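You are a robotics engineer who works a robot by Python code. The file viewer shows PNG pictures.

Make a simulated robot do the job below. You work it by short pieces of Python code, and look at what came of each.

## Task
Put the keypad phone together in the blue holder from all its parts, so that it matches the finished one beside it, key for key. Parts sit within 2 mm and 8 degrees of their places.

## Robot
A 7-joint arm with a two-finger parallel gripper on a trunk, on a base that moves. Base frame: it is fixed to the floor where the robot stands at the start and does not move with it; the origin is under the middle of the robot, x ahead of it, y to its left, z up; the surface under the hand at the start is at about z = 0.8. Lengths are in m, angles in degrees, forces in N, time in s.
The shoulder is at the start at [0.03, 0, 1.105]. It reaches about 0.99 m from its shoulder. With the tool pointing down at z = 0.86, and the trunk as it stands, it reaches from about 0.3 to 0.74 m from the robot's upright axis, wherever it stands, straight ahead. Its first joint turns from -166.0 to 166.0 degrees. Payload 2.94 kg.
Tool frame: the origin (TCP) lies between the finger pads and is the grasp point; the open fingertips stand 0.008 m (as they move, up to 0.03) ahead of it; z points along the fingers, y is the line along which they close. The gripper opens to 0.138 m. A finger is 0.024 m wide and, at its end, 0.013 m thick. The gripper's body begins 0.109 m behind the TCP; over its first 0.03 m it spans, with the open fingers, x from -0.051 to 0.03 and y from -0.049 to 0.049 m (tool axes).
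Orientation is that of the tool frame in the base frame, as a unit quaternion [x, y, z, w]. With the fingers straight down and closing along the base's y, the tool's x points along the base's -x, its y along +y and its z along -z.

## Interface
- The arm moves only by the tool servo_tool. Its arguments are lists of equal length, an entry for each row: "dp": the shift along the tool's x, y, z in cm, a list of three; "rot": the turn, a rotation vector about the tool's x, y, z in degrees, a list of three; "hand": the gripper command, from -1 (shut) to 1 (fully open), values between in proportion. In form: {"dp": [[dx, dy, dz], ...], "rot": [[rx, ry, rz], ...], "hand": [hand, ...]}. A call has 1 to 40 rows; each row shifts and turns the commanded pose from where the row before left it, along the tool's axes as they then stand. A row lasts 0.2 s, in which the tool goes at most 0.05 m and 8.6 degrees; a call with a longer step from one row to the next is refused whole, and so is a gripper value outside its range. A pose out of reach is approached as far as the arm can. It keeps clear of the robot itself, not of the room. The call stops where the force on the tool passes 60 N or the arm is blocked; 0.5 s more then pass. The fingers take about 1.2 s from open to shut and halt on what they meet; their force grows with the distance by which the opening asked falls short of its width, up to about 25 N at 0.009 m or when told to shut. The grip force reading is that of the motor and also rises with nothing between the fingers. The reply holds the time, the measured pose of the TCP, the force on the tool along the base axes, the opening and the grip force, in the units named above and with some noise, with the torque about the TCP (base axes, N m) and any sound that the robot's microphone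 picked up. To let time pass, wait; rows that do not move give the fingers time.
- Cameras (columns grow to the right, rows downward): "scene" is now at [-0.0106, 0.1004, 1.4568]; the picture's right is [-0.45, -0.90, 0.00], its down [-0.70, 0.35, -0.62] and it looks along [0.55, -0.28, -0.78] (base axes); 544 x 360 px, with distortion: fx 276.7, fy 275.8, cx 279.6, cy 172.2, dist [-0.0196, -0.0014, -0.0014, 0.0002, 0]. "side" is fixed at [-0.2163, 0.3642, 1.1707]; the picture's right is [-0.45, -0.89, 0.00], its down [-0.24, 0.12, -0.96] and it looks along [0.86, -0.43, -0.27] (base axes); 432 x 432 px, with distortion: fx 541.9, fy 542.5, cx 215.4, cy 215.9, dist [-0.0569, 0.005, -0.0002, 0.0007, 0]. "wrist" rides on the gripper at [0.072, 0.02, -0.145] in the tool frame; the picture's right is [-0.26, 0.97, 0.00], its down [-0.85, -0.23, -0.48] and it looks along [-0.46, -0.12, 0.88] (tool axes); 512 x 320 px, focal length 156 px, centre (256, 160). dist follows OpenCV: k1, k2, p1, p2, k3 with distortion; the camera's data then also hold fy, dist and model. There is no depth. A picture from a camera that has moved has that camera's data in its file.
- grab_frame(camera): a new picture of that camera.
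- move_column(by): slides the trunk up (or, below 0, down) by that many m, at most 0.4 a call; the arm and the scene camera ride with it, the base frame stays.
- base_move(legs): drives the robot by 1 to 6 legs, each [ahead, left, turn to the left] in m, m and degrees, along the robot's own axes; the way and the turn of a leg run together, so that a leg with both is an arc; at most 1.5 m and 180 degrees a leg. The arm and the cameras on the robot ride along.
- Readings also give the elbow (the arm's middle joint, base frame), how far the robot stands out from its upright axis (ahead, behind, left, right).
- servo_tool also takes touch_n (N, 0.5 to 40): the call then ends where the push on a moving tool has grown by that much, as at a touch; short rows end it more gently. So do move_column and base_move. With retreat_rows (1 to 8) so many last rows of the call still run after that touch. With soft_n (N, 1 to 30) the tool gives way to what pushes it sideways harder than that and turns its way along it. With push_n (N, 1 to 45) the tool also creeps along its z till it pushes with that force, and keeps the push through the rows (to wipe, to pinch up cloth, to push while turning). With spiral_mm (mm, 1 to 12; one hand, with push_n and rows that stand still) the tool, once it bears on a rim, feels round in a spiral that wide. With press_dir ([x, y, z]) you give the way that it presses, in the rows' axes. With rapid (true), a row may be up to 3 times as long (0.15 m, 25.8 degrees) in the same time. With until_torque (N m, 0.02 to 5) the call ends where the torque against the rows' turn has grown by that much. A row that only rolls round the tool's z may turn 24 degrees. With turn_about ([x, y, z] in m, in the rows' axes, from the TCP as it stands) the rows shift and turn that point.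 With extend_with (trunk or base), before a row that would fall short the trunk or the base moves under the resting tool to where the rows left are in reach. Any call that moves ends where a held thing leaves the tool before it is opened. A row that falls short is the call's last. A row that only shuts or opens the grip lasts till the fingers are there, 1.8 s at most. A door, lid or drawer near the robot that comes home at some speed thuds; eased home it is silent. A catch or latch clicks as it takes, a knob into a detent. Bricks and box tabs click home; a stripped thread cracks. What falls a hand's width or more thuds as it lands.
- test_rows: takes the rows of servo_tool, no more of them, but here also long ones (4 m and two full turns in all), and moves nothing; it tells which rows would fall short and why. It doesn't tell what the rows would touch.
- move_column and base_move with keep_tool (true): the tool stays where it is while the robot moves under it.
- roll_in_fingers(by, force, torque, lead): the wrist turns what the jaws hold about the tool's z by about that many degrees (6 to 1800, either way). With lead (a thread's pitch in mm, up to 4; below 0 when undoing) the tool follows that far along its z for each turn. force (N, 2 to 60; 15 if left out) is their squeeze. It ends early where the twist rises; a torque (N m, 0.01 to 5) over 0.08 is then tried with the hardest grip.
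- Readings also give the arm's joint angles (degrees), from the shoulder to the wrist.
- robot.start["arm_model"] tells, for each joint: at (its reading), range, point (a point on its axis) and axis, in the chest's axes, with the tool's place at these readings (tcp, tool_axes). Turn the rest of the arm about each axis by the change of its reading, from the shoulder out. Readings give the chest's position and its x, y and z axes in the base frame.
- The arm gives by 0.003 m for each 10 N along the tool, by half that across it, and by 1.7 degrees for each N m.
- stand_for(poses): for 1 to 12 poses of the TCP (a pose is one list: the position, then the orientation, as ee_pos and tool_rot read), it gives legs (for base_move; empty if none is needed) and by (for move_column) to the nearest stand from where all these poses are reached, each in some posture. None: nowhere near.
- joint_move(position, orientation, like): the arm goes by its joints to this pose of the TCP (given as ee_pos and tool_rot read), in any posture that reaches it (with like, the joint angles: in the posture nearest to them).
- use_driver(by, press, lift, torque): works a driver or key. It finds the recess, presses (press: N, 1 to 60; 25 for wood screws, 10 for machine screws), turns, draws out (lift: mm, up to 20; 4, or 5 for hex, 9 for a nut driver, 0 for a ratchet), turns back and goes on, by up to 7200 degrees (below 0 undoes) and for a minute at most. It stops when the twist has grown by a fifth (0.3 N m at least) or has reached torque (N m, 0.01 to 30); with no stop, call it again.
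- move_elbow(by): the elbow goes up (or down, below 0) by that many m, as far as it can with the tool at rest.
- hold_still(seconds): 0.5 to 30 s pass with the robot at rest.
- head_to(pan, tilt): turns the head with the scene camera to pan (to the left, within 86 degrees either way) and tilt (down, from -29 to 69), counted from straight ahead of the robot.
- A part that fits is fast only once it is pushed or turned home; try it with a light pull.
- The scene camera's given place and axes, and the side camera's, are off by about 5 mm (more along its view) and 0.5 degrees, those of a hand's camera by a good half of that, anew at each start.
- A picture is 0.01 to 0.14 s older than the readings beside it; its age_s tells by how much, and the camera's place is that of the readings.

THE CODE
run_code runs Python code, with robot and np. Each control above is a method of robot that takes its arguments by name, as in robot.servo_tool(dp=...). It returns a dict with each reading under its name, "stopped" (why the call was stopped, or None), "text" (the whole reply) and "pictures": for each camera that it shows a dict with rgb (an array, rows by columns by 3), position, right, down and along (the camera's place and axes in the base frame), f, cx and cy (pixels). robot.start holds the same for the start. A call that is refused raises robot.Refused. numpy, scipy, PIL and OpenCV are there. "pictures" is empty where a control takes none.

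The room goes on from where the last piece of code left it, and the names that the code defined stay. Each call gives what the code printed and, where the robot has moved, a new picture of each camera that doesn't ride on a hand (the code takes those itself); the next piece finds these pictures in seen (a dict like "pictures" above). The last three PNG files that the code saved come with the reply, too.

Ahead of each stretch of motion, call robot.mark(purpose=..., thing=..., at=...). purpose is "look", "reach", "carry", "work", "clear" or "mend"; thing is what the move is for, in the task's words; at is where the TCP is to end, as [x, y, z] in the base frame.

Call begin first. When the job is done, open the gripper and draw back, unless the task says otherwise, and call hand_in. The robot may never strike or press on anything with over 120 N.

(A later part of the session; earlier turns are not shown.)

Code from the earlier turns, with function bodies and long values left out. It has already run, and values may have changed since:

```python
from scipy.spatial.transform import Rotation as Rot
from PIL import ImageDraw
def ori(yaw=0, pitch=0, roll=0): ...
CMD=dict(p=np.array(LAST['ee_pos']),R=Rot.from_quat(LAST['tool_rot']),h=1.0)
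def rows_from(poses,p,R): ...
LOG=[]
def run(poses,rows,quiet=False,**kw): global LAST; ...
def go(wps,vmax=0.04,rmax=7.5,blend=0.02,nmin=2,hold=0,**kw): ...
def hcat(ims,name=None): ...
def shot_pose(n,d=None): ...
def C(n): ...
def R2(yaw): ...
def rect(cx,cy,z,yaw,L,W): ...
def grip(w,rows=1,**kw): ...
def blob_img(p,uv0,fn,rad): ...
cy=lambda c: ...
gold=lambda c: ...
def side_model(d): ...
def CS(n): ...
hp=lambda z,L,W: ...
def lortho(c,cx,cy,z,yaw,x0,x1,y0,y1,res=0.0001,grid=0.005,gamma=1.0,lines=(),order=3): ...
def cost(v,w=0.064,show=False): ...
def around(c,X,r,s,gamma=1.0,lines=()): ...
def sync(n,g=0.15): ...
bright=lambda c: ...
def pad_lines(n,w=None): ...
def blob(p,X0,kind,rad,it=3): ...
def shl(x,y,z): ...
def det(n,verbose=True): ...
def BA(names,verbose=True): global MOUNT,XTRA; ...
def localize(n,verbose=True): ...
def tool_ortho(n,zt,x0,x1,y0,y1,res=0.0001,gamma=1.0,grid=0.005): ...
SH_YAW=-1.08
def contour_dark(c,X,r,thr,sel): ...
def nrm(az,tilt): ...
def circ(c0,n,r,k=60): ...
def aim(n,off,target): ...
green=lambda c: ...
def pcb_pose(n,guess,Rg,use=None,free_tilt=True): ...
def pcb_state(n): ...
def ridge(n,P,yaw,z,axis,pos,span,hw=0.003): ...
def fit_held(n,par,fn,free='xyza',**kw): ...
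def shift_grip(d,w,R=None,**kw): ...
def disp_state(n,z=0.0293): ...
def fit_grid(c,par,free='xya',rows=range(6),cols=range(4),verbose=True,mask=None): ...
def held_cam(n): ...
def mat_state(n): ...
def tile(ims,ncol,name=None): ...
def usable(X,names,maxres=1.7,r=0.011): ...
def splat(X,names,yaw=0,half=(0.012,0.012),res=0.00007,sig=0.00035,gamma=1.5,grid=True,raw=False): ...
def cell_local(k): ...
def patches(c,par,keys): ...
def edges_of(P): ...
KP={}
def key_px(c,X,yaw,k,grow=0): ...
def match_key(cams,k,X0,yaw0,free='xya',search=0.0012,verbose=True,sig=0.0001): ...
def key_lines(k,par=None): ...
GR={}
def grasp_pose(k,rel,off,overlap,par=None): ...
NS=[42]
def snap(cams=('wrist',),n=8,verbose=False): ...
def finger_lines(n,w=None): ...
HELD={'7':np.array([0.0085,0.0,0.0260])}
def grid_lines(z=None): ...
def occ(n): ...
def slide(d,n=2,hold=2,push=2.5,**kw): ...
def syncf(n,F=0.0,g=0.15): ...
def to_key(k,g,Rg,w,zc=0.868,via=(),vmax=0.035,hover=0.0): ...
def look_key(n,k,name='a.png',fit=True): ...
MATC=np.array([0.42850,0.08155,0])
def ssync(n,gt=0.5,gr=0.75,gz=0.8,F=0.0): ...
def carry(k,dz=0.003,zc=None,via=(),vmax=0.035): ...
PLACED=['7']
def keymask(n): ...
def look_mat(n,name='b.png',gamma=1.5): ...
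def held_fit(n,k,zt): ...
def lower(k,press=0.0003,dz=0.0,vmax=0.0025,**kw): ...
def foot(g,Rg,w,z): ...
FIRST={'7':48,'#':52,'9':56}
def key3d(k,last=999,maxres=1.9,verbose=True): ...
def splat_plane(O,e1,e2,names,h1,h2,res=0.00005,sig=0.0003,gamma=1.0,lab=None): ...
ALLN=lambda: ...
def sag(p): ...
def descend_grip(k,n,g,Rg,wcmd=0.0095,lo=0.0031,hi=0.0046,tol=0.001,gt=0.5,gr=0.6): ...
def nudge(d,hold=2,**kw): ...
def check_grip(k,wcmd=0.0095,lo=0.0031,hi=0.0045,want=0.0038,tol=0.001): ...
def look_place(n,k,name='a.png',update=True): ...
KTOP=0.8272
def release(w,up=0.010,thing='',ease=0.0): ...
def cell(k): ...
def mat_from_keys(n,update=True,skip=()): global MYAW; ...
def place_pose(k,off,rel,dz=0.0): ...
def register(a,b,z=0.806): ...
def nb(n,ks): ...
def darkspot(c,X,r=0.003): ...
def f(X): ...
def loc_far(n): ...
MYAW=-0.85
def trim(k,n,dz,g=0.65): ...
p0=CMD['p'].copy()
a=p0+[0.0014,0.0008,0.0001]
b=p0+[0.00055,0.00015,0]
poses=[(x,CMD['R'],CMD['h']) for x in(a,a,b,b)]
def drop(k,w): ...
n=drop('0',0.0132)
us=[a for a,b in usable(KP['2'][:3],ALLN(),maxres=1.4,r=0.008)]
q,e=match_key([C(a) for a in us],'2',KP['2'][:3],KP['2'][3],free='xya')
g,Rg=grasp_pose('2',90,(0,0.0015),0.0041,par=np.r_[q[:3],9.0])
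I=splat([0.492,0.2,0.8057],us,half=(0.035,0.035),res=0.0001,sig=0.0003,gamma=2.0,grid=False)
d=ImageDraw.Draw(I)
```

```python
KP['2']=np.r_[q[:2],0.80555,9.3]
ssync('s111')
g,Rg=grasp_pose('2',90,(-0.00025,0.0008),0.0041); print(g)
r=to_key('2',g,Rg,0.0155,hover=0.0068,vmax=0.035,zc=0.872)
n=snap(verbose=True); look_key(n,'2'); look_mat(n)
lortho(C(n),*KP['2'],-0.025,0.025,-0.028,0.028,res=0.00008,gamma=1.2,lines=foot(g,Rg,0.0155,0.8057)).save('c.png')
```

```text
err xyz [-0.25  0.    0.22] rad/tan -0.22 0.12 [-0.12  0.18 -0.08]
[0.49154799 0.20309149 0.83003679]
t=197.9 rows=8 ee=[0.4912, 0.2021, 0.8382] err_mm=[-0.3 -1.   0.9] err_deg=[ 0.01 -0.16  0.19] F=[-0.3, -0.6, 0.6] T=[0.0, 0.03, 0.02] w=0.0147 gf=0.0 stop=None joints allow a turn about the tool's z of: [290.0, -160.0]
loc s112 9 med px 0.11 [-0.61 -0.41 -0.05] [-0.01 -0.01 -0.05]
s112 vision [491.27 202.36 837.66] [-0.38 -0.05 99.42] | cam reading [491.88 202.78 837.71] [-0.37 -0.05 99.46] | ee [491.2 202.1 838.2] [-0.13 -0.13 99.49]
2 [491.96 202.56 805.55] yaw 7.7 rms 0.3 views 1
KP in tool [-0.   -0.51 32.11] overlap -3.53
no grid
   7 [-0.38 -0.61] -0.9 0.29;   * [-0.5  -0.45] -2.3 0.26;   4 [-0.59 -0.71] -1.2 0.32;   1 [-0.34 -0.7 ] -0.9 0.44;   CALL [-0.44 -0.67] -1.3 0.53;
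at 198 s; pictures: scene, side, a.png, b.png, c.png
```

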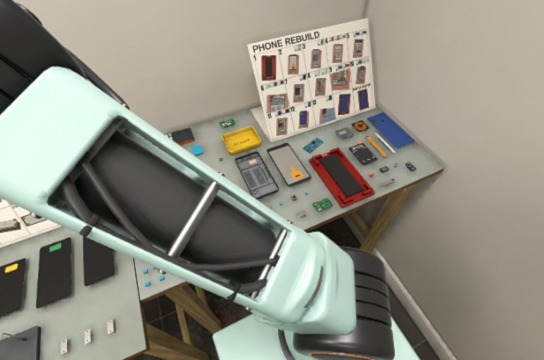

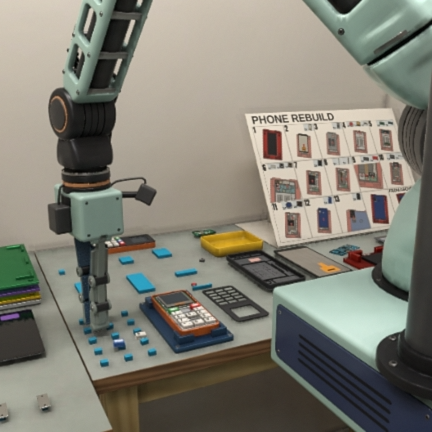

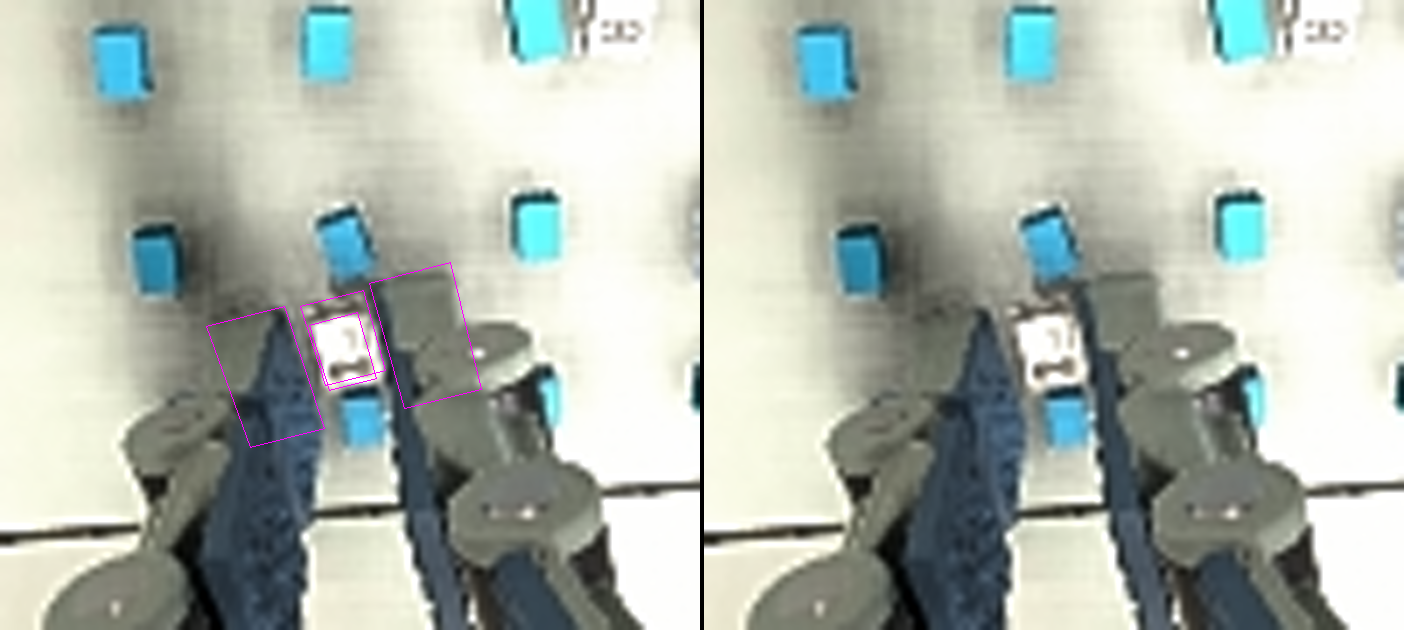

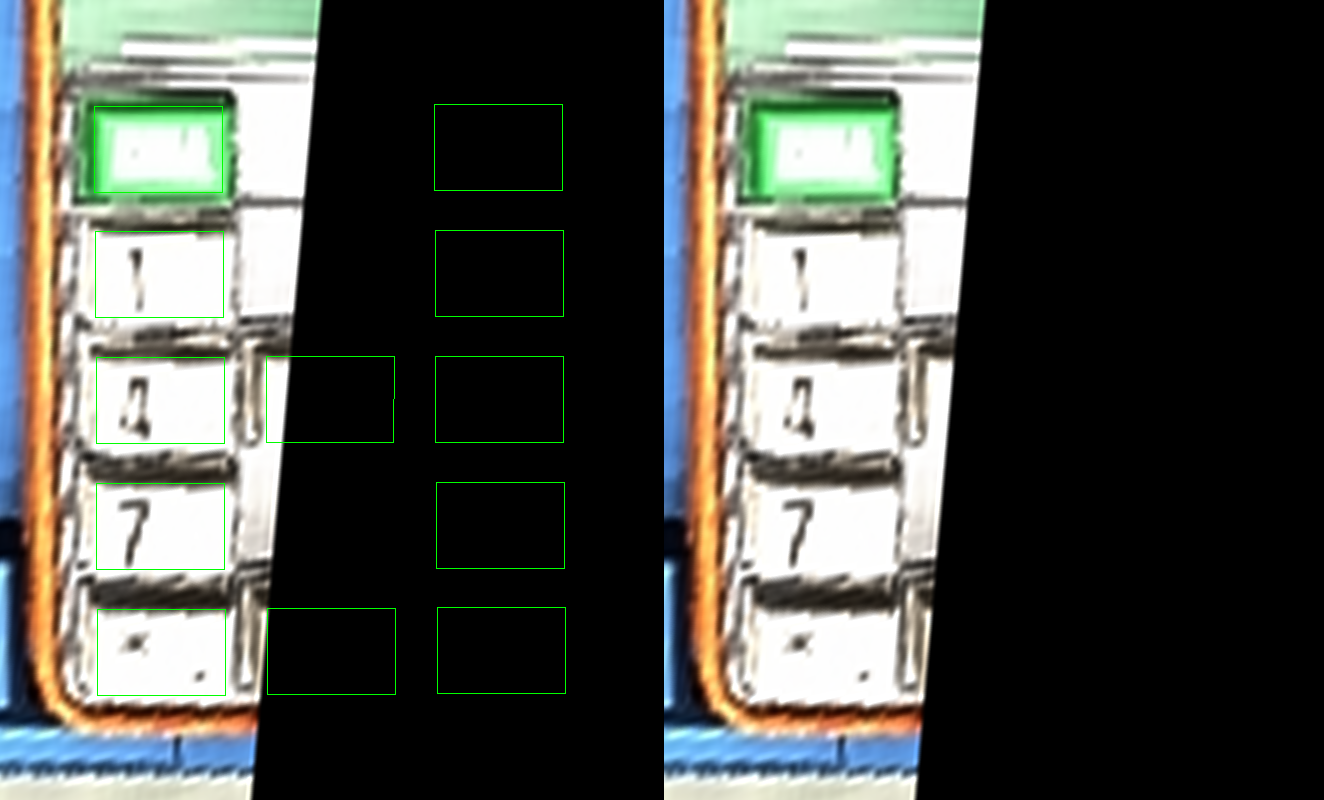

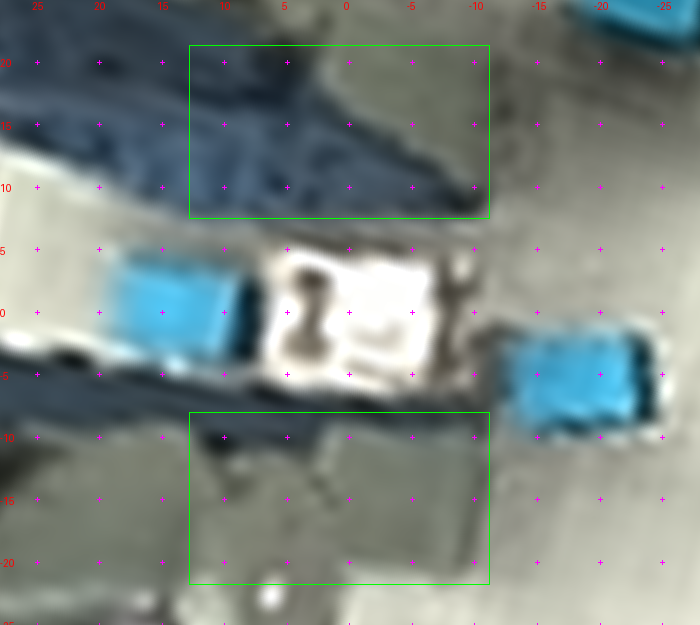

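```python
g,Rg=grasp_pose('2',90,(-0.00025,0.0011),0.0042)
n,r,ok=descend_grip('2','s112',g,Rg,wcmd=0.0058,lo=0.0037,hi=0.0046,tol=0.0009,gt=0.6,gr=0.6); print(ok)
```

```text
err xyz [-0.28 -0.73  0.41] rad/tan -0.65 -0.44 [-0.18 -0.29  0.12]
t=199.1 rows=4 ee=[0.492, 0.2039, 0.8306] err_mm=[0.5 0.5 0.7] err_deg=[ 0.04 -0.12  0.21] F=[-0.2, 0.0, 0.4] T=[-0.01, -0.01, 0.0] w=0.0147 gf=0.0 stop=None joints allow a turn about the tool's z of: [290.0, -160.0]
loc s113 8 med px 0.06 [-1.57 -0.14 -0.42] [ 0.02 -0.02  0.03]
s113 vision [491.81 203.67 830.05] [-0.31  0.01 99.39] | cam reading [493.38 203.8  830.47] [-0.31  0.04 99.36] | ee [492.  203.9 830.6] [-0.13 -0.13 99.41]
KP in tool [ 1.23  0.18 24.5 ] overlap 4.09
t=199.7 rows=1 ee=[0.492, 0.2038, 0.8306] err_mm=[0.5 0.4 0.7] err_deg=[-0.12 -0.13 -0.28] F=[-0.1, -0.1, 0.4] T=[-0.02, 0.0, -0.03] w=0.0098 gf=8.4 stop=None mean force: [-0.17, 0.0, -0.37] joints allow a turn about the tool's z of: [290.0, -160.0]
loc s114 7 med px 0.05 [-1.12  1.13  0.05] [ 0.02 -0.06  0.02]
s114 vision [491.76 203.63 829.9 ] [-0.38  0.08 98.85] | cam reading [492.87 202.5  829.85] [-0.34  0.14 98.83] | ee [492.  203.8 830.6] [-0.26 -0.   98.92]
KP in tool [ 1.17  0.1  24.35] overlap 4.24
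2 [491.88 202.5  805.55] yaw 13.1 rms 0.64 views 1
in tool [ 1.    0.12 24.35]
True
at 200 s; pictures: scene, side, a.png
```

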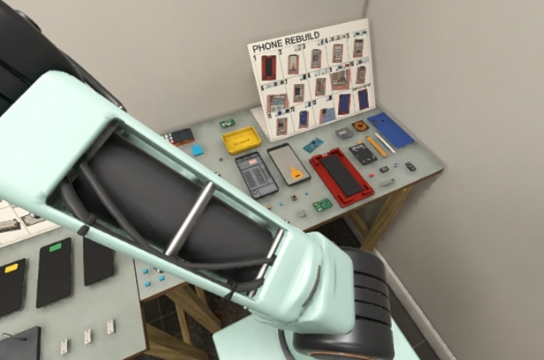

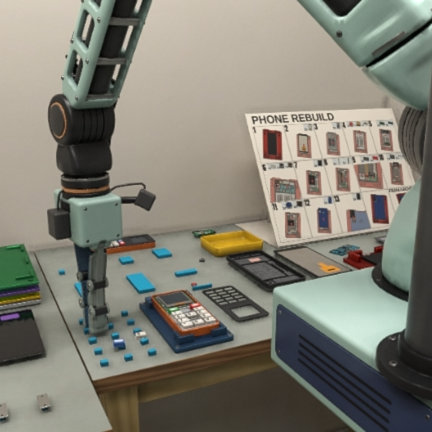

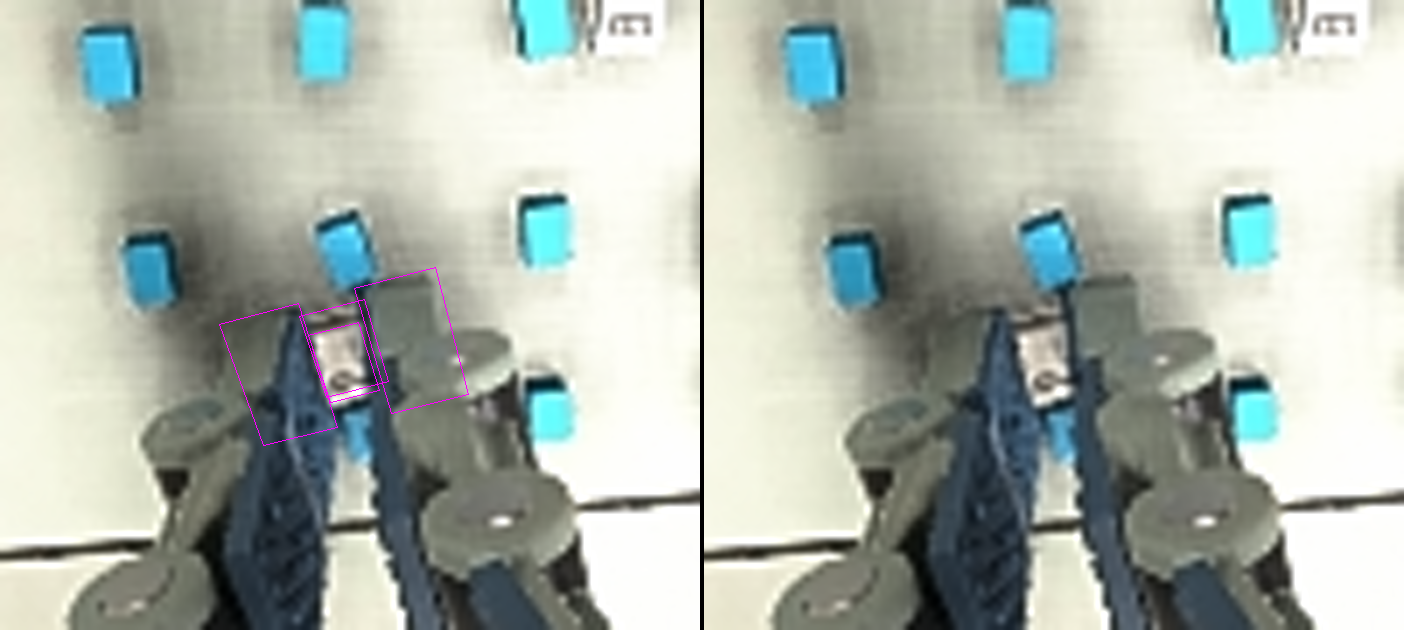

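```python
HELD['2']=np.array([0.00107,0.0001,0.02435])
SL=np.array([0.0013,0.0011,0])
def carry2(k,dz=0.0085,vmax=0.035):
    pp,Rp=place_pose(k,HELD[k],GR[k]['rel'],dz); robot.mark(purpose='carry',thing='key '+k,at=(pp-[0,0,0.0035]).tolist())
    p0=CMD['p'].copy(); zc=pp[2]+0.010; h=pp+SL
    return go([(np.r_[p0[:2],zc],None,None),(np.r_[(h+5*SL)[:2],zc],Rp,None),(h+sag(h),Rp,None)],vmax=vmax,blend=0.008,quiet=True)
def lower2(k,n,dz,g=0.85):
    ssync(n,gt=g,gr=g,gz=0.8); pp,Rp=place_pose(k,HELD[k],GR[k]['rel'],dz); p0=CMD['p'].copy(); print('cmd',((pp-p0)*1000).round(2))
    poses=[(p0+(pp-p0)*f,CMD['R'],CMD['h']) for f in(0.45,0.85,1,1)]
    r=run(poses,rows_from(poses,CMD['p'],CMD['R']),quiet=True); n=snap(verbose=False); look_place(n,k); return n
ssync('s114'); r=carry2('2'); n=snap(verbose=True); look_place(n,'2')
```

```text
err xyz [ 0.26  0.24 -0.04] rad/tan 0.35 0.05 [-0.24 -0.16 -0.35]
t=201.8 rows=8 ee=[0.4441, 0.082, 0.8601] err_mm=[ 1.8 -1.   0.4] err_deg=[-0.08 -0.08  0.15] F=[0.6, -0.5, -0.3] T=[0.01, 0.03, -0.05] w=0.0098 gf=8.2 stop=None joints allow a turn about the tool's z of: [300.0, -170.0]
loc s115 19 med px 0.06 [-0.87  0.83 -0.79] [ 0.02  0.03 -0.03]
s115 vision [443.28  82.27 860.  ] [-0.16  0.   89.31] | cam reading [444.15  81.44 860.79] [-0.2  -0.   89.34] | ee [444.1  82.  860.1] [-0.13  0.   89.35]
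# [-0.07  0.01] 0.49; 9 [0.11 0.05] 0.28; 6 [0.12 0.03] 0.22; 3 [-0.07  0.09] 0.31; END [0.03 0.15] 0.32; 0 [0.1  0.26] 0.27; 
mat shift [-0.16 -0.06 -0.13] now [428.15  80.96] -0.94
held 2 fit in tool [ 1.06  0.16 24.35] rms 0.7 | model minus cell [2.48 0.4  8.45]
at 202 s; pictures: scene, side, a.png
```

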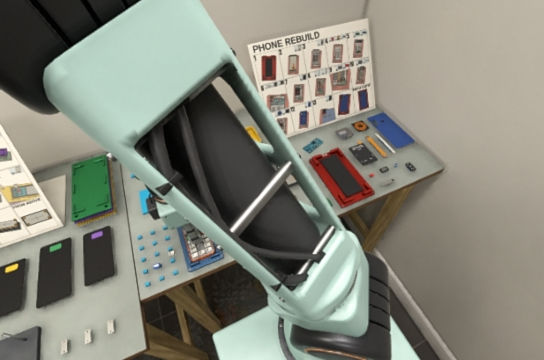

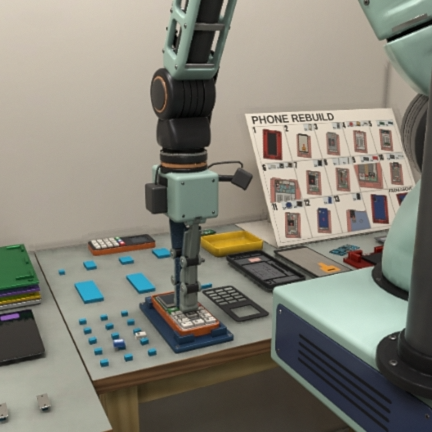

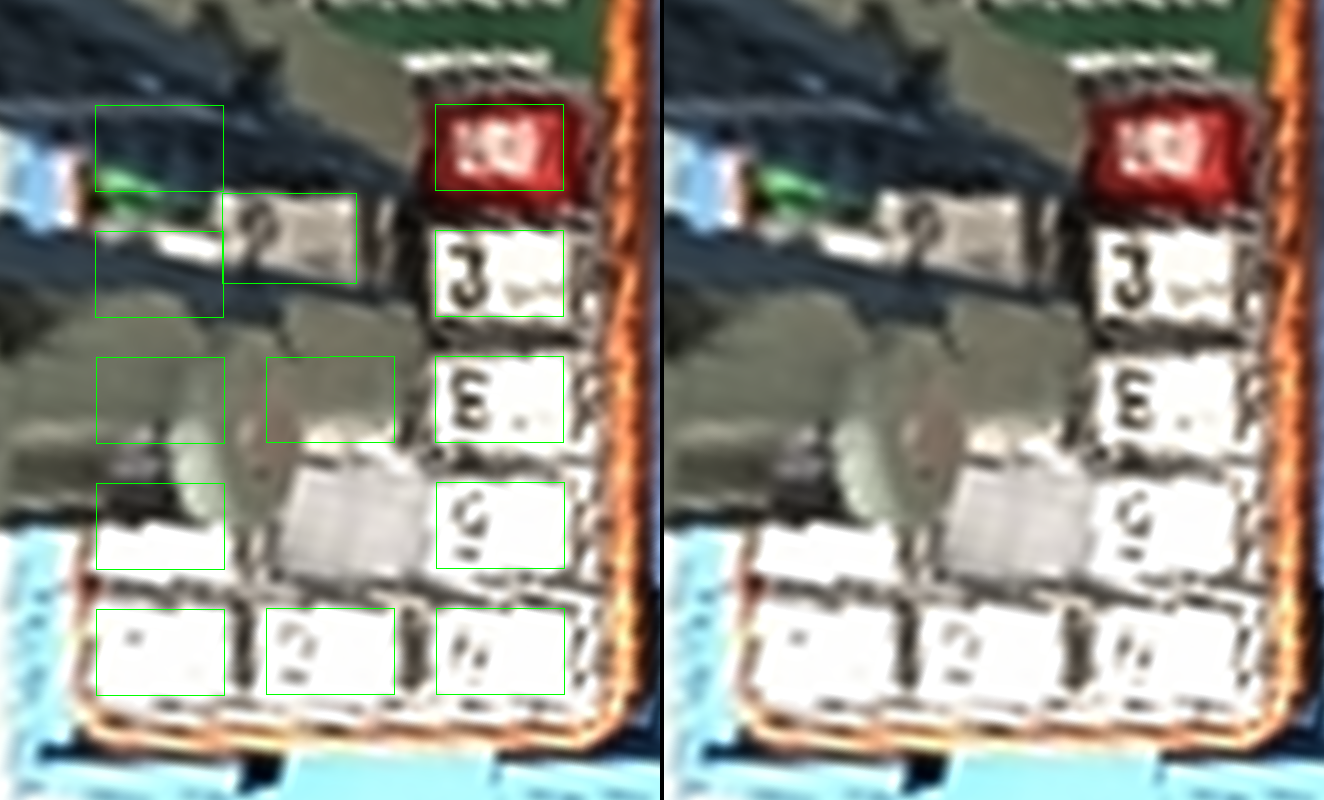

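```python
n=lower2('2','s115',0.0053,g=0.75)
```

```text
err xyz [ 0.97 -0.75  0.29] rad/tan 0.59 -1.08 [-0.11 -0.1   0.11]
cmd [-2.19 -0.63 -3.09]
t=202.7 rows=4 ee=[0.4404, 0.0818, 0.8571] err_mm=[-0.4 -0.   0.2] err_deg=[-0.07 -0.07  0.14] F=[0.6, 0.5, -0.5] T=[0.0, 0.0, 0.0] w=0.0098 gf=7.9 stop=None joints allow a turn about the tool's z of: [300.0, -170.0]
# [-0.24  0.19] 0.37; 9 [0.12 0.07] 0.33; 6 [0.13 0.05] 0.23; 3 [-0.02  0.06] 0.32; END [0.12 0.15] 0.32; 
mat shift [0.04 0.17 0.01] now [428.19  81.13] -0.93
held 2 fit in tool [ 1.17  0.42 24.35] rms 0.73 | model minus cell [-0.24  0.58  5.48]
at 203 s; pictures: scene, side, a.png
```

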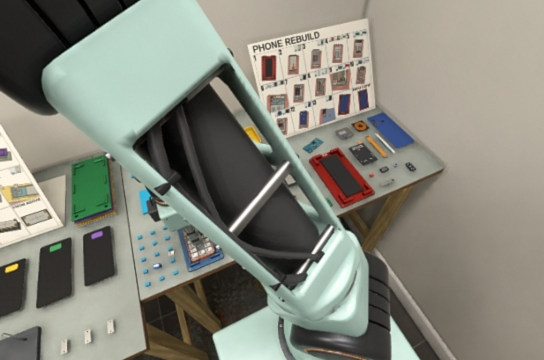

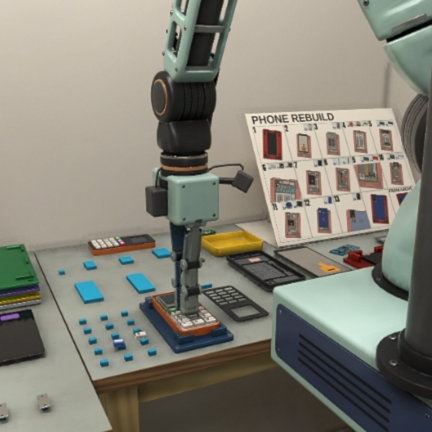

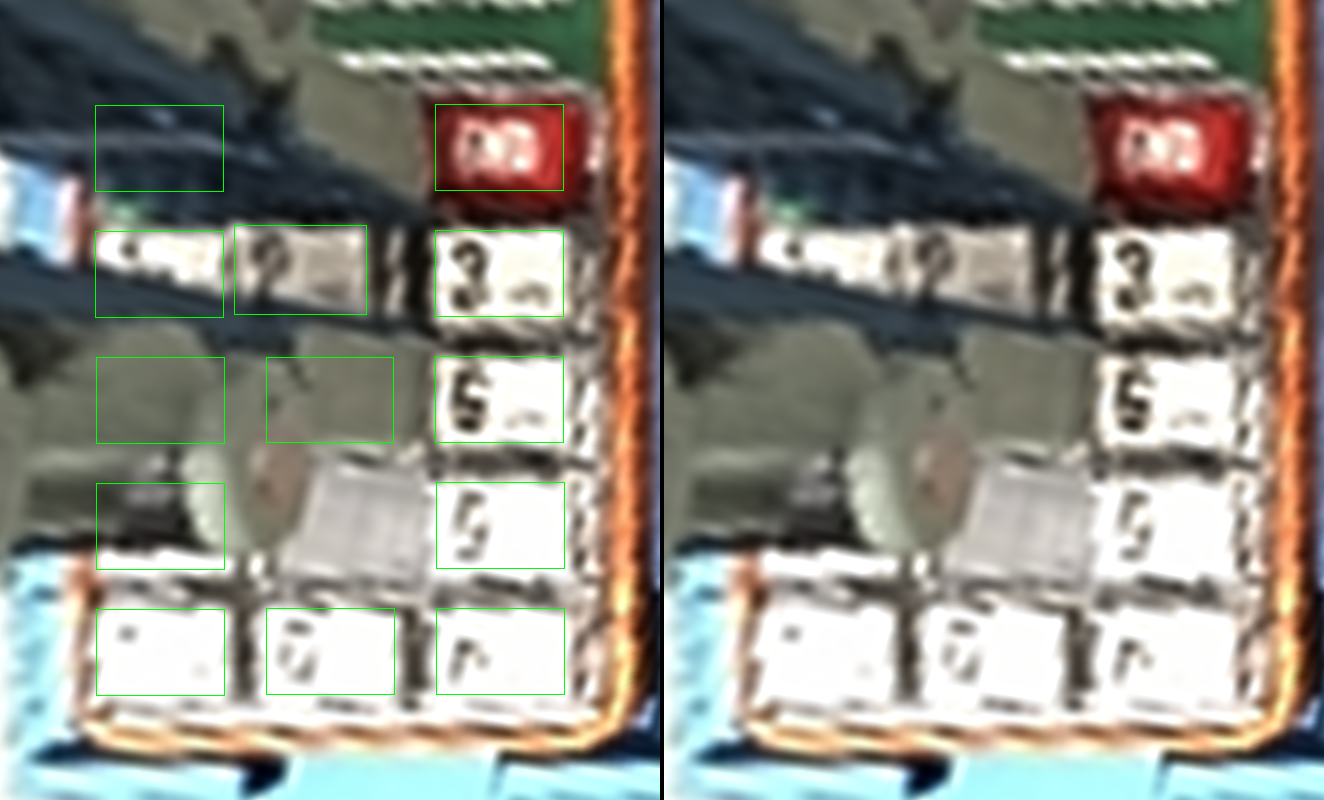

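```python
def retrim(k,d,dirv,back_=0.00075):
    p0=CMD['p'].copy(); b=p0+np.array(d); dirv=np.array(dirv,float); a=b-dirv/np.linalg.norm(dirv)*back_
    poses=[(x,CMD['R'],CMD['h']) for x in(a,a,b,b)]
    r=run(poses,rows_from(poses,CMD['p'],CMD['R']),quiet=True); n=snap(); look_place(n,k); return n
n=retrim('2',[0.00022,-0.0005,0],[-0.7,0.7,0])
```

```text
t=203.6 rows=4 ee=[0.4417, 0.0813, 0.8562] err_mm=[ 0.6 -0.  -0.7] err_deg=[-0.07 -0.07  0.14] F=[0.7, 0.4, -0.2] T=[0.0, 0.02, -0.02] w=0.0098 gf=8.4 stop=None joints allow a turn about the tool's z of: [300.0, -170.0]
# [-0.02  0.12] 0.33; 9 [0.24 0.18] 0.31; 6 [ 0.06 -0.01] 0.37; 3 [-0.14  0.08] 0.33; END [0.06 0.15] 0.4; 
mat shift [ 0.08 -0.1   0.05] now [428.27  81.03] -0.88
held 2 fit in tool [ 1.17  0.42 24.35] rms 0.73 | model minus cell [ 0.16 -0.83  5.48]
at 204 s; pictures: scene, side, a.png
```

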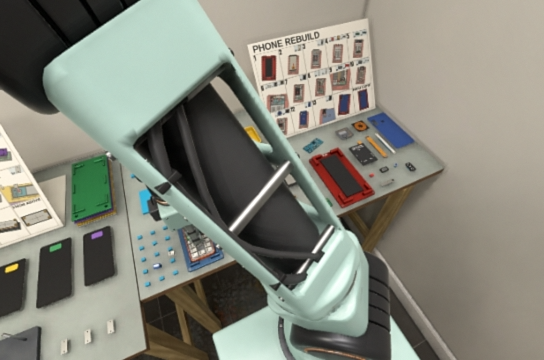

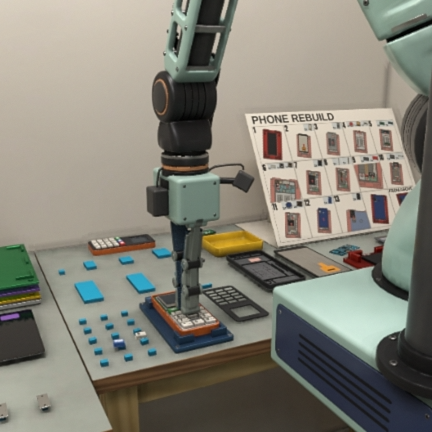

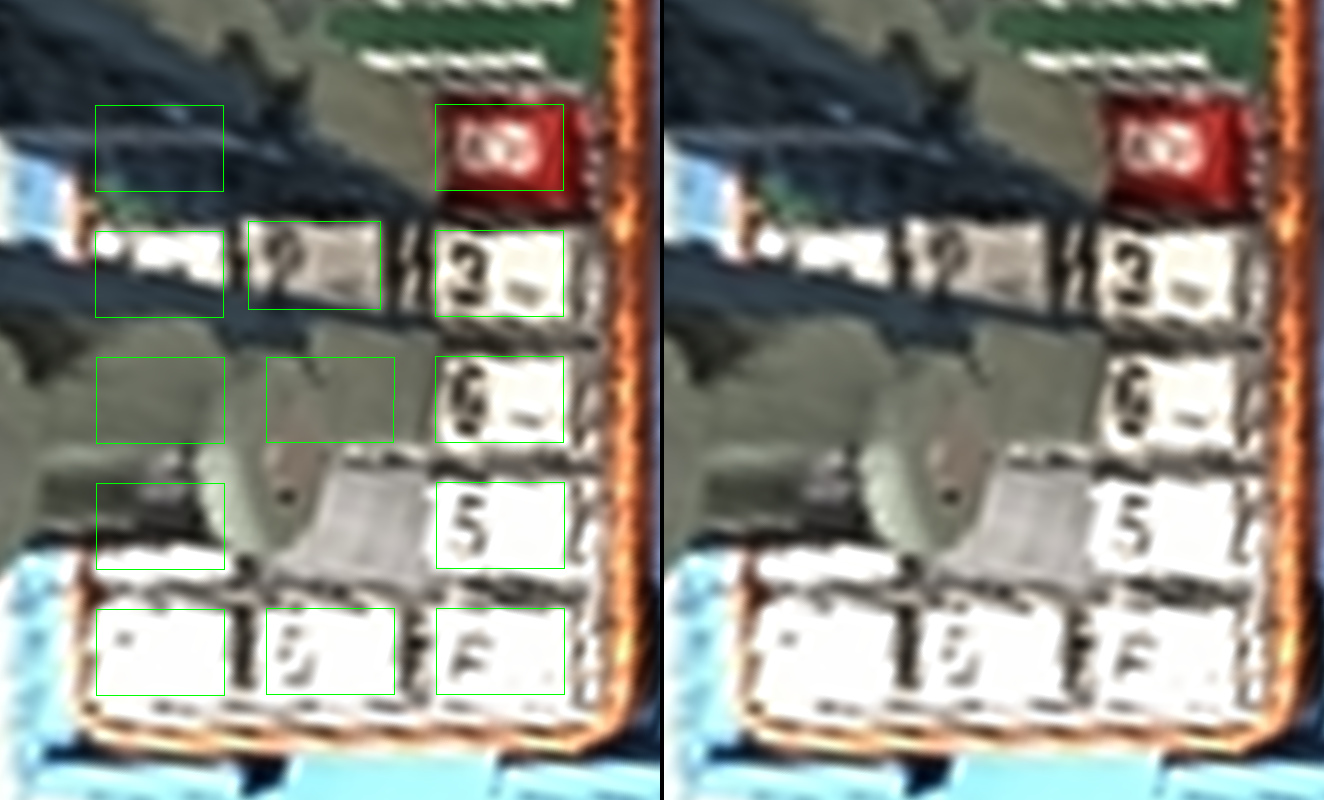

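```python
r=nudge([0.00008,0.00018,-0.0001],hold=1); n=snap(); look_place(n,'2')
```

```text
t=204.1 rows=2 ee=[0.4412, 0.0816, 0.8566] err_mm=[ 0.1  0.1 -0.1] err_deg=[-0.07 -0.07  0.14] F=[0.1, -0.2, 0.1] T=[-0.01, -0.02, 0.01] w=0.0098 gf=8.4 stop=None joints allow a turn about the tool's z of: [300.0, -170.0]
# [-0.04  0.15] 0.45; 9 [0.16 0.09] 0.22; 6 [0.07 0.06] 0.25; 3 [-0.04  0.07] 0.3; END [0.05 0.15] 0.32; 
mat shift [-0.13 -0.05  0.06] now [428.14  80.98] -0.82
held 2 fit in tool [ 1.18  0.42 24.35] rms 0.73 | model minus cell [-0.34  0.75  5.35]
at 204 s; pictures: scene, side, a.png
```

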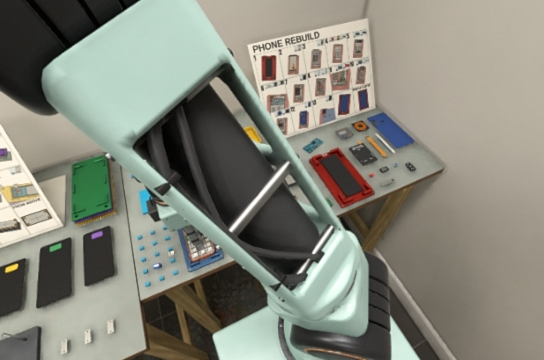

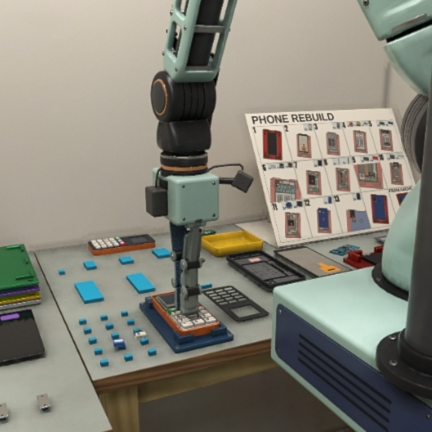

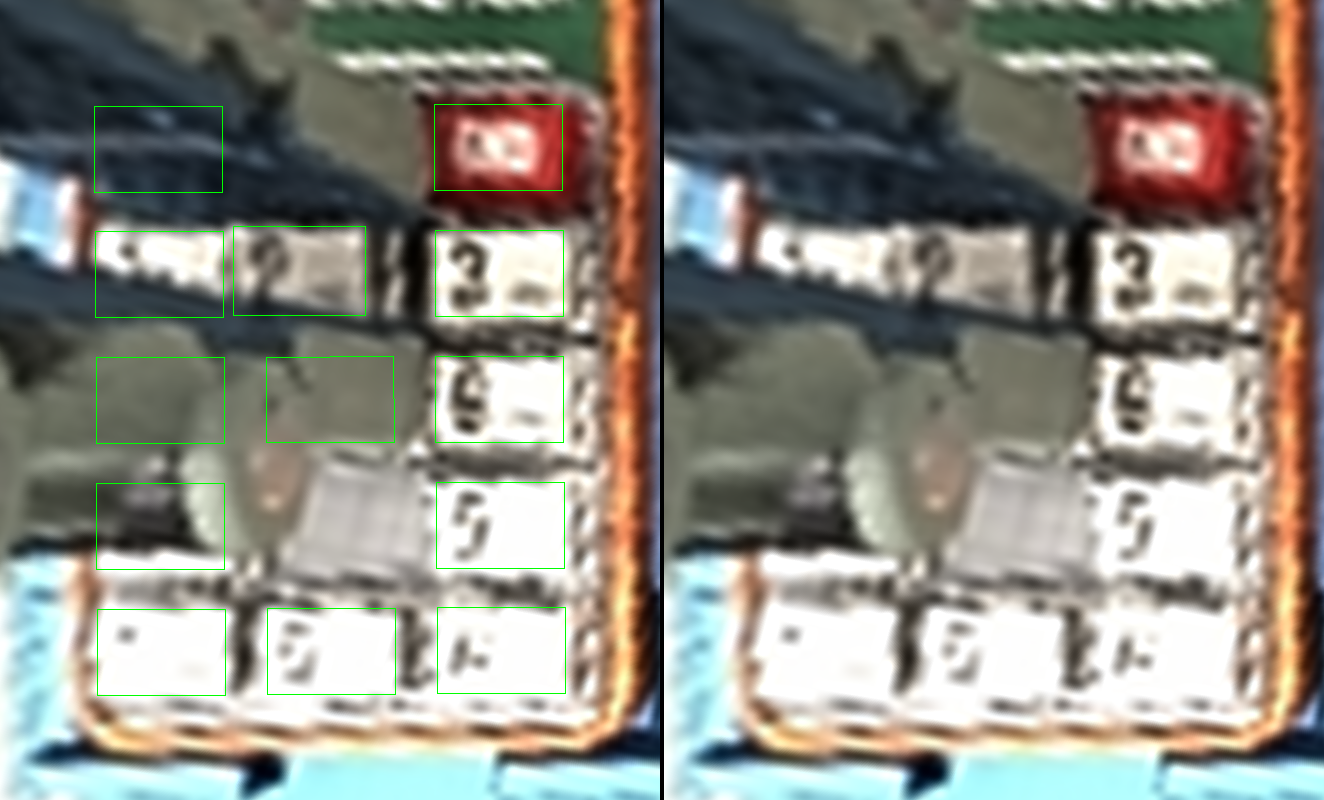

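```python
for l in LOG[-22:]: print(l[0],(l[1]*1000).round(2),l[5])
for m in('s107','s108','s109','s110','s111','s115','s116','s117','s118'): print(m,(shot_pose(m)[0]*1000).round(2),np.degrees((shot_pose(m)[1]*ori(89).inv()).as_rotvec()).round(2))
print(robot.start['arm_model'])
```

```text
175.4 [673.21  -4.09 831.08] [-47.4, 70.0, -67.7, 90.9, 69.0, 68.8, 123.9]
176.1 [673.01  -3.94 831.05] [-47.4, 70.0, -67.7, 90.8, 68.9, 68.9, 123.9]
178.5 [422.95  81.25 860.71] [-92.2, 58.4, -80.9, 135.4, 71.8, 62.1, 145.3]
179.6 [423.07  81.32 856.5 ] [-92.0, 58.6, -80.1, 135.4, 72.6, 61.7, 145.2]
180.1 [423.13  81.23 856.4 ] [-92.0, 58.6, -80.1, 135.6, 72.6, 61.6, 145.0]
180.7 [423.13  81.23 856.4 ] [-92.0, 58.5, -80.1, 135.6, 72.5, 61.6, 145.0]
186.0 [811.33 -43.54 836.54] [-18.2, 74.5, -47.3, 44.7, 47.4, 74.5, 10.2]
187.0 [811.58 -44.01 829.94] [-18.3, 74.9, -47.2, 44.9, 47.6, 74.0, 11.6]
187.8 [811.58 -44.01 829.94] [-18.3, 74.9, -47.2, 44.9, 47.6, 74.0, 11.6]
192.1 [402.89  83.48 860.17] [-57.6, 20.1, -30.4, 138.5, 23.0, 26.0, -81.2]
193.1 [403.1   83.86 856.77] [-56.8, 20.7, -29.7, 138.4, 23.7, 25.6, -81.9]
193.6 [403.28  83.78 856.87] [-56.8, 20.7, -29.7, 138.4, 23.7, 25.6, -81.9]
194.1 [403.03  83.73 856.97] [-56.8, 20.5, -29.7, 138.7, 23.7, 25.4, -81.9]
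195.1 [403.58  83.88 856.97] [-56.7, 20.6, -29.6, 138.5, 23.6, 25.5, -81.8]
195.7 [403.58  83.88 856.97] [-56.8, 20.6, -29.7, 138.6, 23.6, 25.5, -81.8]
197.9 [491.55 203.09 837.25] [-57.4, 36.9, -25.0, 112.4, 25.2, 36.0, -83.4]
199.1 [491.5  203.39 829.94] [-56.9, 37.9, -24.4, 112.1, 25.7, 35.2, -83.6]
199.7 [491.5  203.39 829.94] [-57.0, 37.9, -24.5, 112.1, 25.8, 35.2, -83.2]
201.8 [442.31  83.01 859.71] [-52.8, 23.5, -29.8, 132.5, 24.0, 28.8, -85.6]
202.7 [440.85  81.82 856.85] [-52.7, 23.8, -29.3, 132.9, 24.4, 28.2, -85.7]
203.6 [441.07  81.32 856.85] [-52.4, 23.8, -29.3, 132.9, 24.4, 28.2, -85.9]
204.1 [441.15  81.5  856.75] [-52.7, 23.8, -29.3, 132.9, 24.4, 28.2, -85.7]
s107 [403.96  84.35 856.69] [-0.31  0.18 -0.11]
s108 [404.    84.27 856.75] [-0.29  0.17 -0.12]
s109 [402.74  83.67 856.79] [-0.23  0.13 -0.1 ]
s110 [403.3   83.85 857.16] [-0.19  0.22 -0.09]
s111 [403.33  83.89 857.19] [-0.21  0.23 -0.08]
s115 [443.28  82.27 860.  ] [-0.11 -0.1   0.31]
s116 [440.61  82.64 857.03] [-0.17 -0.07  0.29]
s117 [441.11  81.11 857.03] [-0.09 -0.05  0.28]
s118 [440.46  82.7  856.89] [-0.18 -0.09  0.35]
{'at': [0.48, 2.9, -1.21, 116.64, 0.07, 60.47, -1.72], 'range': [[-164.0, 164.0], [-84.0, 118.0], [-147.0, 147.0], [2.0, 147.0], [-164.0, 164.0], [-115.0, 115.0], [-172.0, 172.0]], 'point': [[0.03, 0.0, -0.14], [0.03, 0.0, 0.0], [0.0355, 0.0, 0.1079], [0.0824, -0.0012, 0.3578], [0.1966, -0.0046, 0.3324], [0.4036, -0.0108, 0.215], [0.4036, -0.0108, 0.145]], 'axis': [[0.0, 0.0, -1.0], [0.0084, 1.0, 0.0], [0.0506, -0.0004, 0.9987], [0.0294, 0.9996, -0.0011], [0.8697, -0.0261, -0.493], [0.03, 0.9995, 0.0], [0.0, 0.0, -1.0]], 'slides': [False, False, False, False, False, False, False], 'tcp': [0.4036, -0.0108, -0.057], 'tool_axes': [[-1.0, 0.0001, 0.0], [0.0001, 1.0, 0.0], [0.0, 0.0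, -1.0]]}
at 204 s; pictures: none, as the robot has not moved
```

```python
Q=np.array([l[5] for l in LOG]); keep=np.r_[True,np.abs(np.diff(Q,axis=0)).max(1)>0.35]; Q=Q[keep]; print(len(Q))
for j in range(7):
    P_=np.arange(0.12,0.45,0.00002); S_=np.abs(np.exp(2j*np.pi*Q[:,j][None]/P_[:,None]).mean(1)); i=S_.argmax(); print(j+1,round(P_[i],5),S_[i].round(2))
dQ=np.abs(np.diff(np.array([l[5] for l in LOG]),axis=0)).round(1)
for j in range(7): print(j+1,[int((dQ[:,j]==v).sum()) for v in(0,0.1,0.2,0.3,0.4,0.5,0.6,0.7,0.8)])
```

```text
74
1 0.30546 0.28
2 0.30592 0.38
3 0.22486 0.41
4 0.44138 0.31
5 0.12068 0.29
6 0.28984 0.28
7 0.19972 0.3
1 [39, 29, 5, 4, 3, 5, 2, 1, 3]
2 [33, 20, 8, 6, 3, 1, 7, 0, 2]
3 [46, 23, 4, 4, 4, 2, 2, 4, 1]
4 [35, 29, 16, 4, 2, 1, 0, 0, 1]
5 [48, 23, 4, 2, 6, 3, 2, 3, 1]
6 [28, 18, 15, 5, 4, 3, 3, 3, 4]
7 [37, 22, 11, 4, 4, 2, 3, 2, 0]
at 204 s; pictures: none, as the robot has not moved
```

```python
def wrist_trim(k,d,dz=0.0):
    w=np.array([d[1],-d[0],0])/0.230; Rw=Rot.from_rotvec(w); W_=CMD['p']+CMD['R'].apply([0,0,-0.202])
    p=W_+Rw.apply(CMD['p']-W_)+[0,0,dz]; R=Rw*CMD['R']; poses=[(p,R,CMD['h'])]*2
    r=run(poses,rows_from(poses,CMD['p'],CMD['R']),quiet=False); n=snap(); look_place(n,k); return n
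n=wrist_trim('2',[0.00028,-0.00062])
```

```text
t=204.6 rows=2 ee=[0.4411, 0.0822, 0.8569] err_mm=[-0.3  1.2  0.1] err_deg=[0.09 0.   0.14] F=[-0.5, 0.1, 0.4] T=[-0.01, -0.04, 0.02] w=0.0098 gf=8.4 stop=None joints allow a turn about the tool's z of: [300.0, -170.0]
   q [-52.5, 23.9, -29.3, 132.8, 24.4, 28.2, -85.8] chest [0.1005, -0.0699, 1.1056]
# [-0.07  0.15] 0.37; 9 [0.23 0.14] 0.31; 6 [0.07 0.03] 0.24; 3 [-0.09  0.07] 0.29; END [0.08 0.14] 0.33; 
mat shift [0.   0.03 0.02] now [428.14  81.01] -0.8
held 2 fit in tool [ 1.08  0.17 24.35] rms 0.69 | model minus cell [0.68 0.07 5.51]
at 205 s; pictures: scene, side, a.png
```

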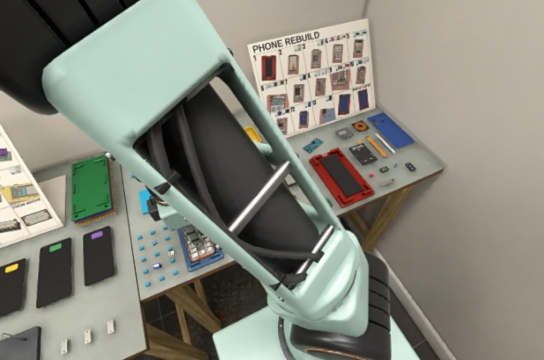

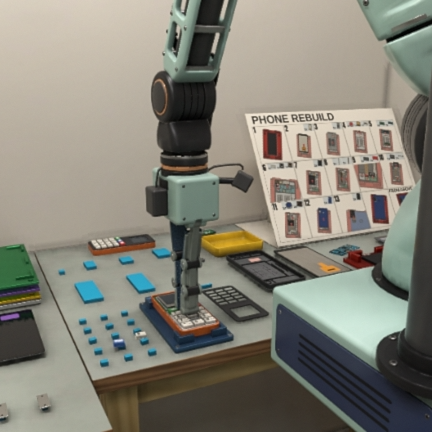

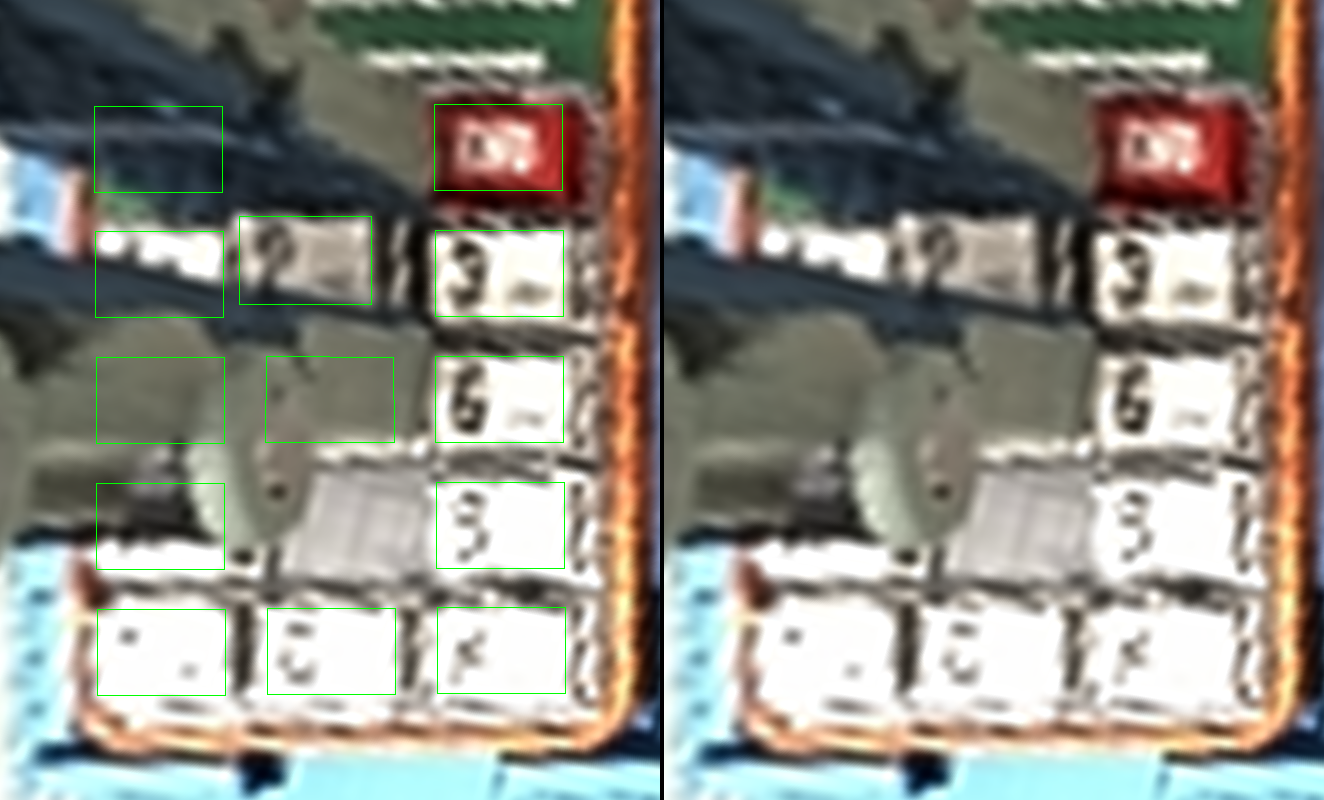

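```python
T0=LOG[-4][1].copy(); R_0=Rot.from_quat(LOG[-4][2]); print(T0*1000)
Tf=T0+[0.00022,-0.00062,0]; a=Tf+[0.00219,0.00063,0.00309]
poses=[(x,R_0,CMD['h']) for x in [a,a]+[a+(Tf-a)*f for f in(0.45,0.85,1,1)]]
r=run(poses,rows_from(poses,CMD['p'],CMD['R']),quiet=False); n=snap(); look_place(n,'2')
```

```text
[440.84657597  81.82032433 856.85      ]
t=206.0 rows=6 ee=[0.4411, 0.0822, 0.8564] err_mm=[ 0.   1.  -0.4] err_deg=[-0.07 -0.07  0.14] F=[-0.4, -0.2, 0.6] T=[0.01, -0.03, -0.01] w=0.0098 gf=8.2 stop=None joints allow a turn about the tool's z of: [300.0, -170.0]
   q [-52.3, 23.9, -29.1, 132.8, 24.4, 28.1, -85.8] chest [0.1005, -0.0698, 1.1056]
# [-0.08  0.15] 0.36; 9 [0.24 0.12] 0.31; 6 [0.08 0.04] 0.29; 3 [-0.06  0.1 ] 0.31; END [0.06 0.12] 0.29; 
mat shift [-0.05 -0.1   0.01] now [428.1   80.91] -0.79
held 2 fit in tool [ 1.17  0.42 24.35] rms 0.73 | model minus cell [0.68 0.12 4.87]
at 206 s; pictures: scene, side, a.png
```

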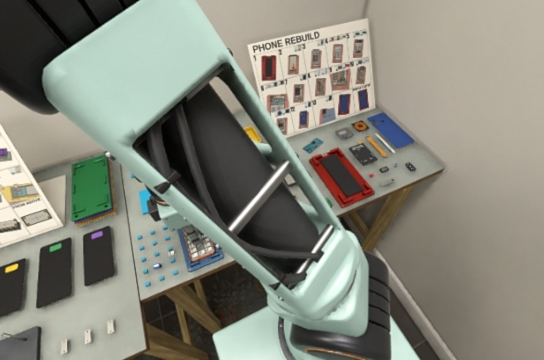

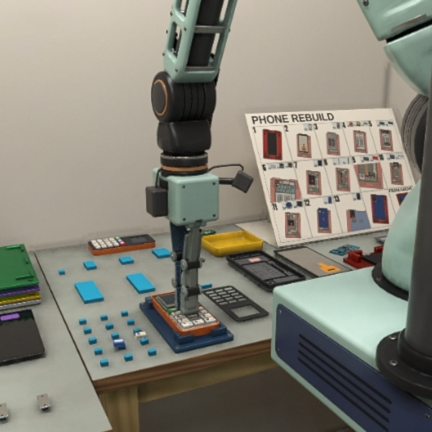

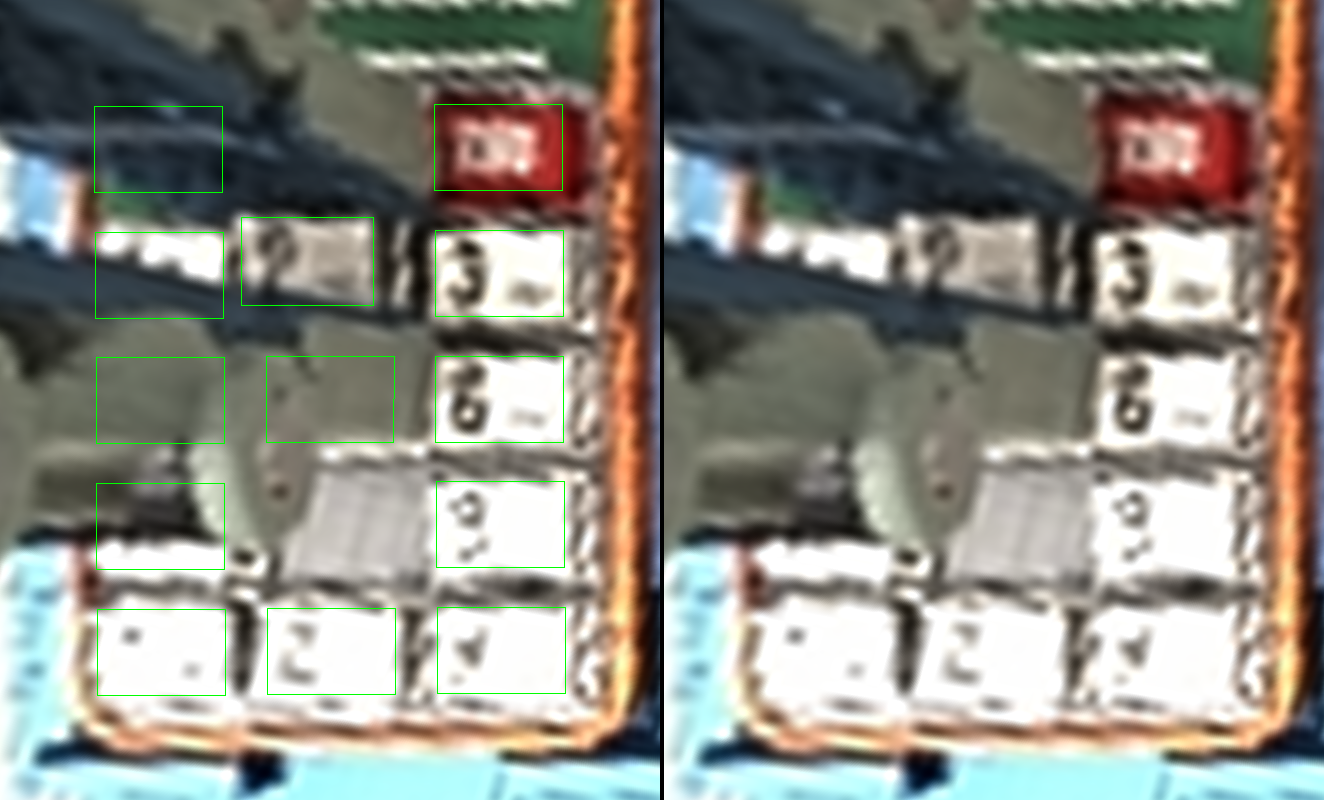

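```python
import inspect
n=snap(verbose=True); look_place(n,'2',update=False)
```

```text
loc s121 19 med px 0.06 [-1.97 -0.41  0.02] [ 0.02 -0.    0.03]
s121 vision [441.48  81.99 856.36] [-0.17  0.14 89.31] | cam reading [443.45  82.4  856.34] [-0.18  0.15 89.28] | ee [441.1  82.2 856.4] [-0.13  0.   89.35]
# [-0.08  0.16] 0.33; 9 [0.25 0.12] 0.31; 6 [0.08 0.04] 0.3; 3 [-0.06  0.1 ] 0.32; END [0.06 0.12] 0.29; 
mat shift [ 0.01 -0.03 -0.  ] now [428.1   80.91] -0.79
held 2 fit in tool [ 1.18  0.42 24.35] rms 0.73 | model minus cell [0.69 0.11 4.82]
at 206 s; pictures: a.png
```

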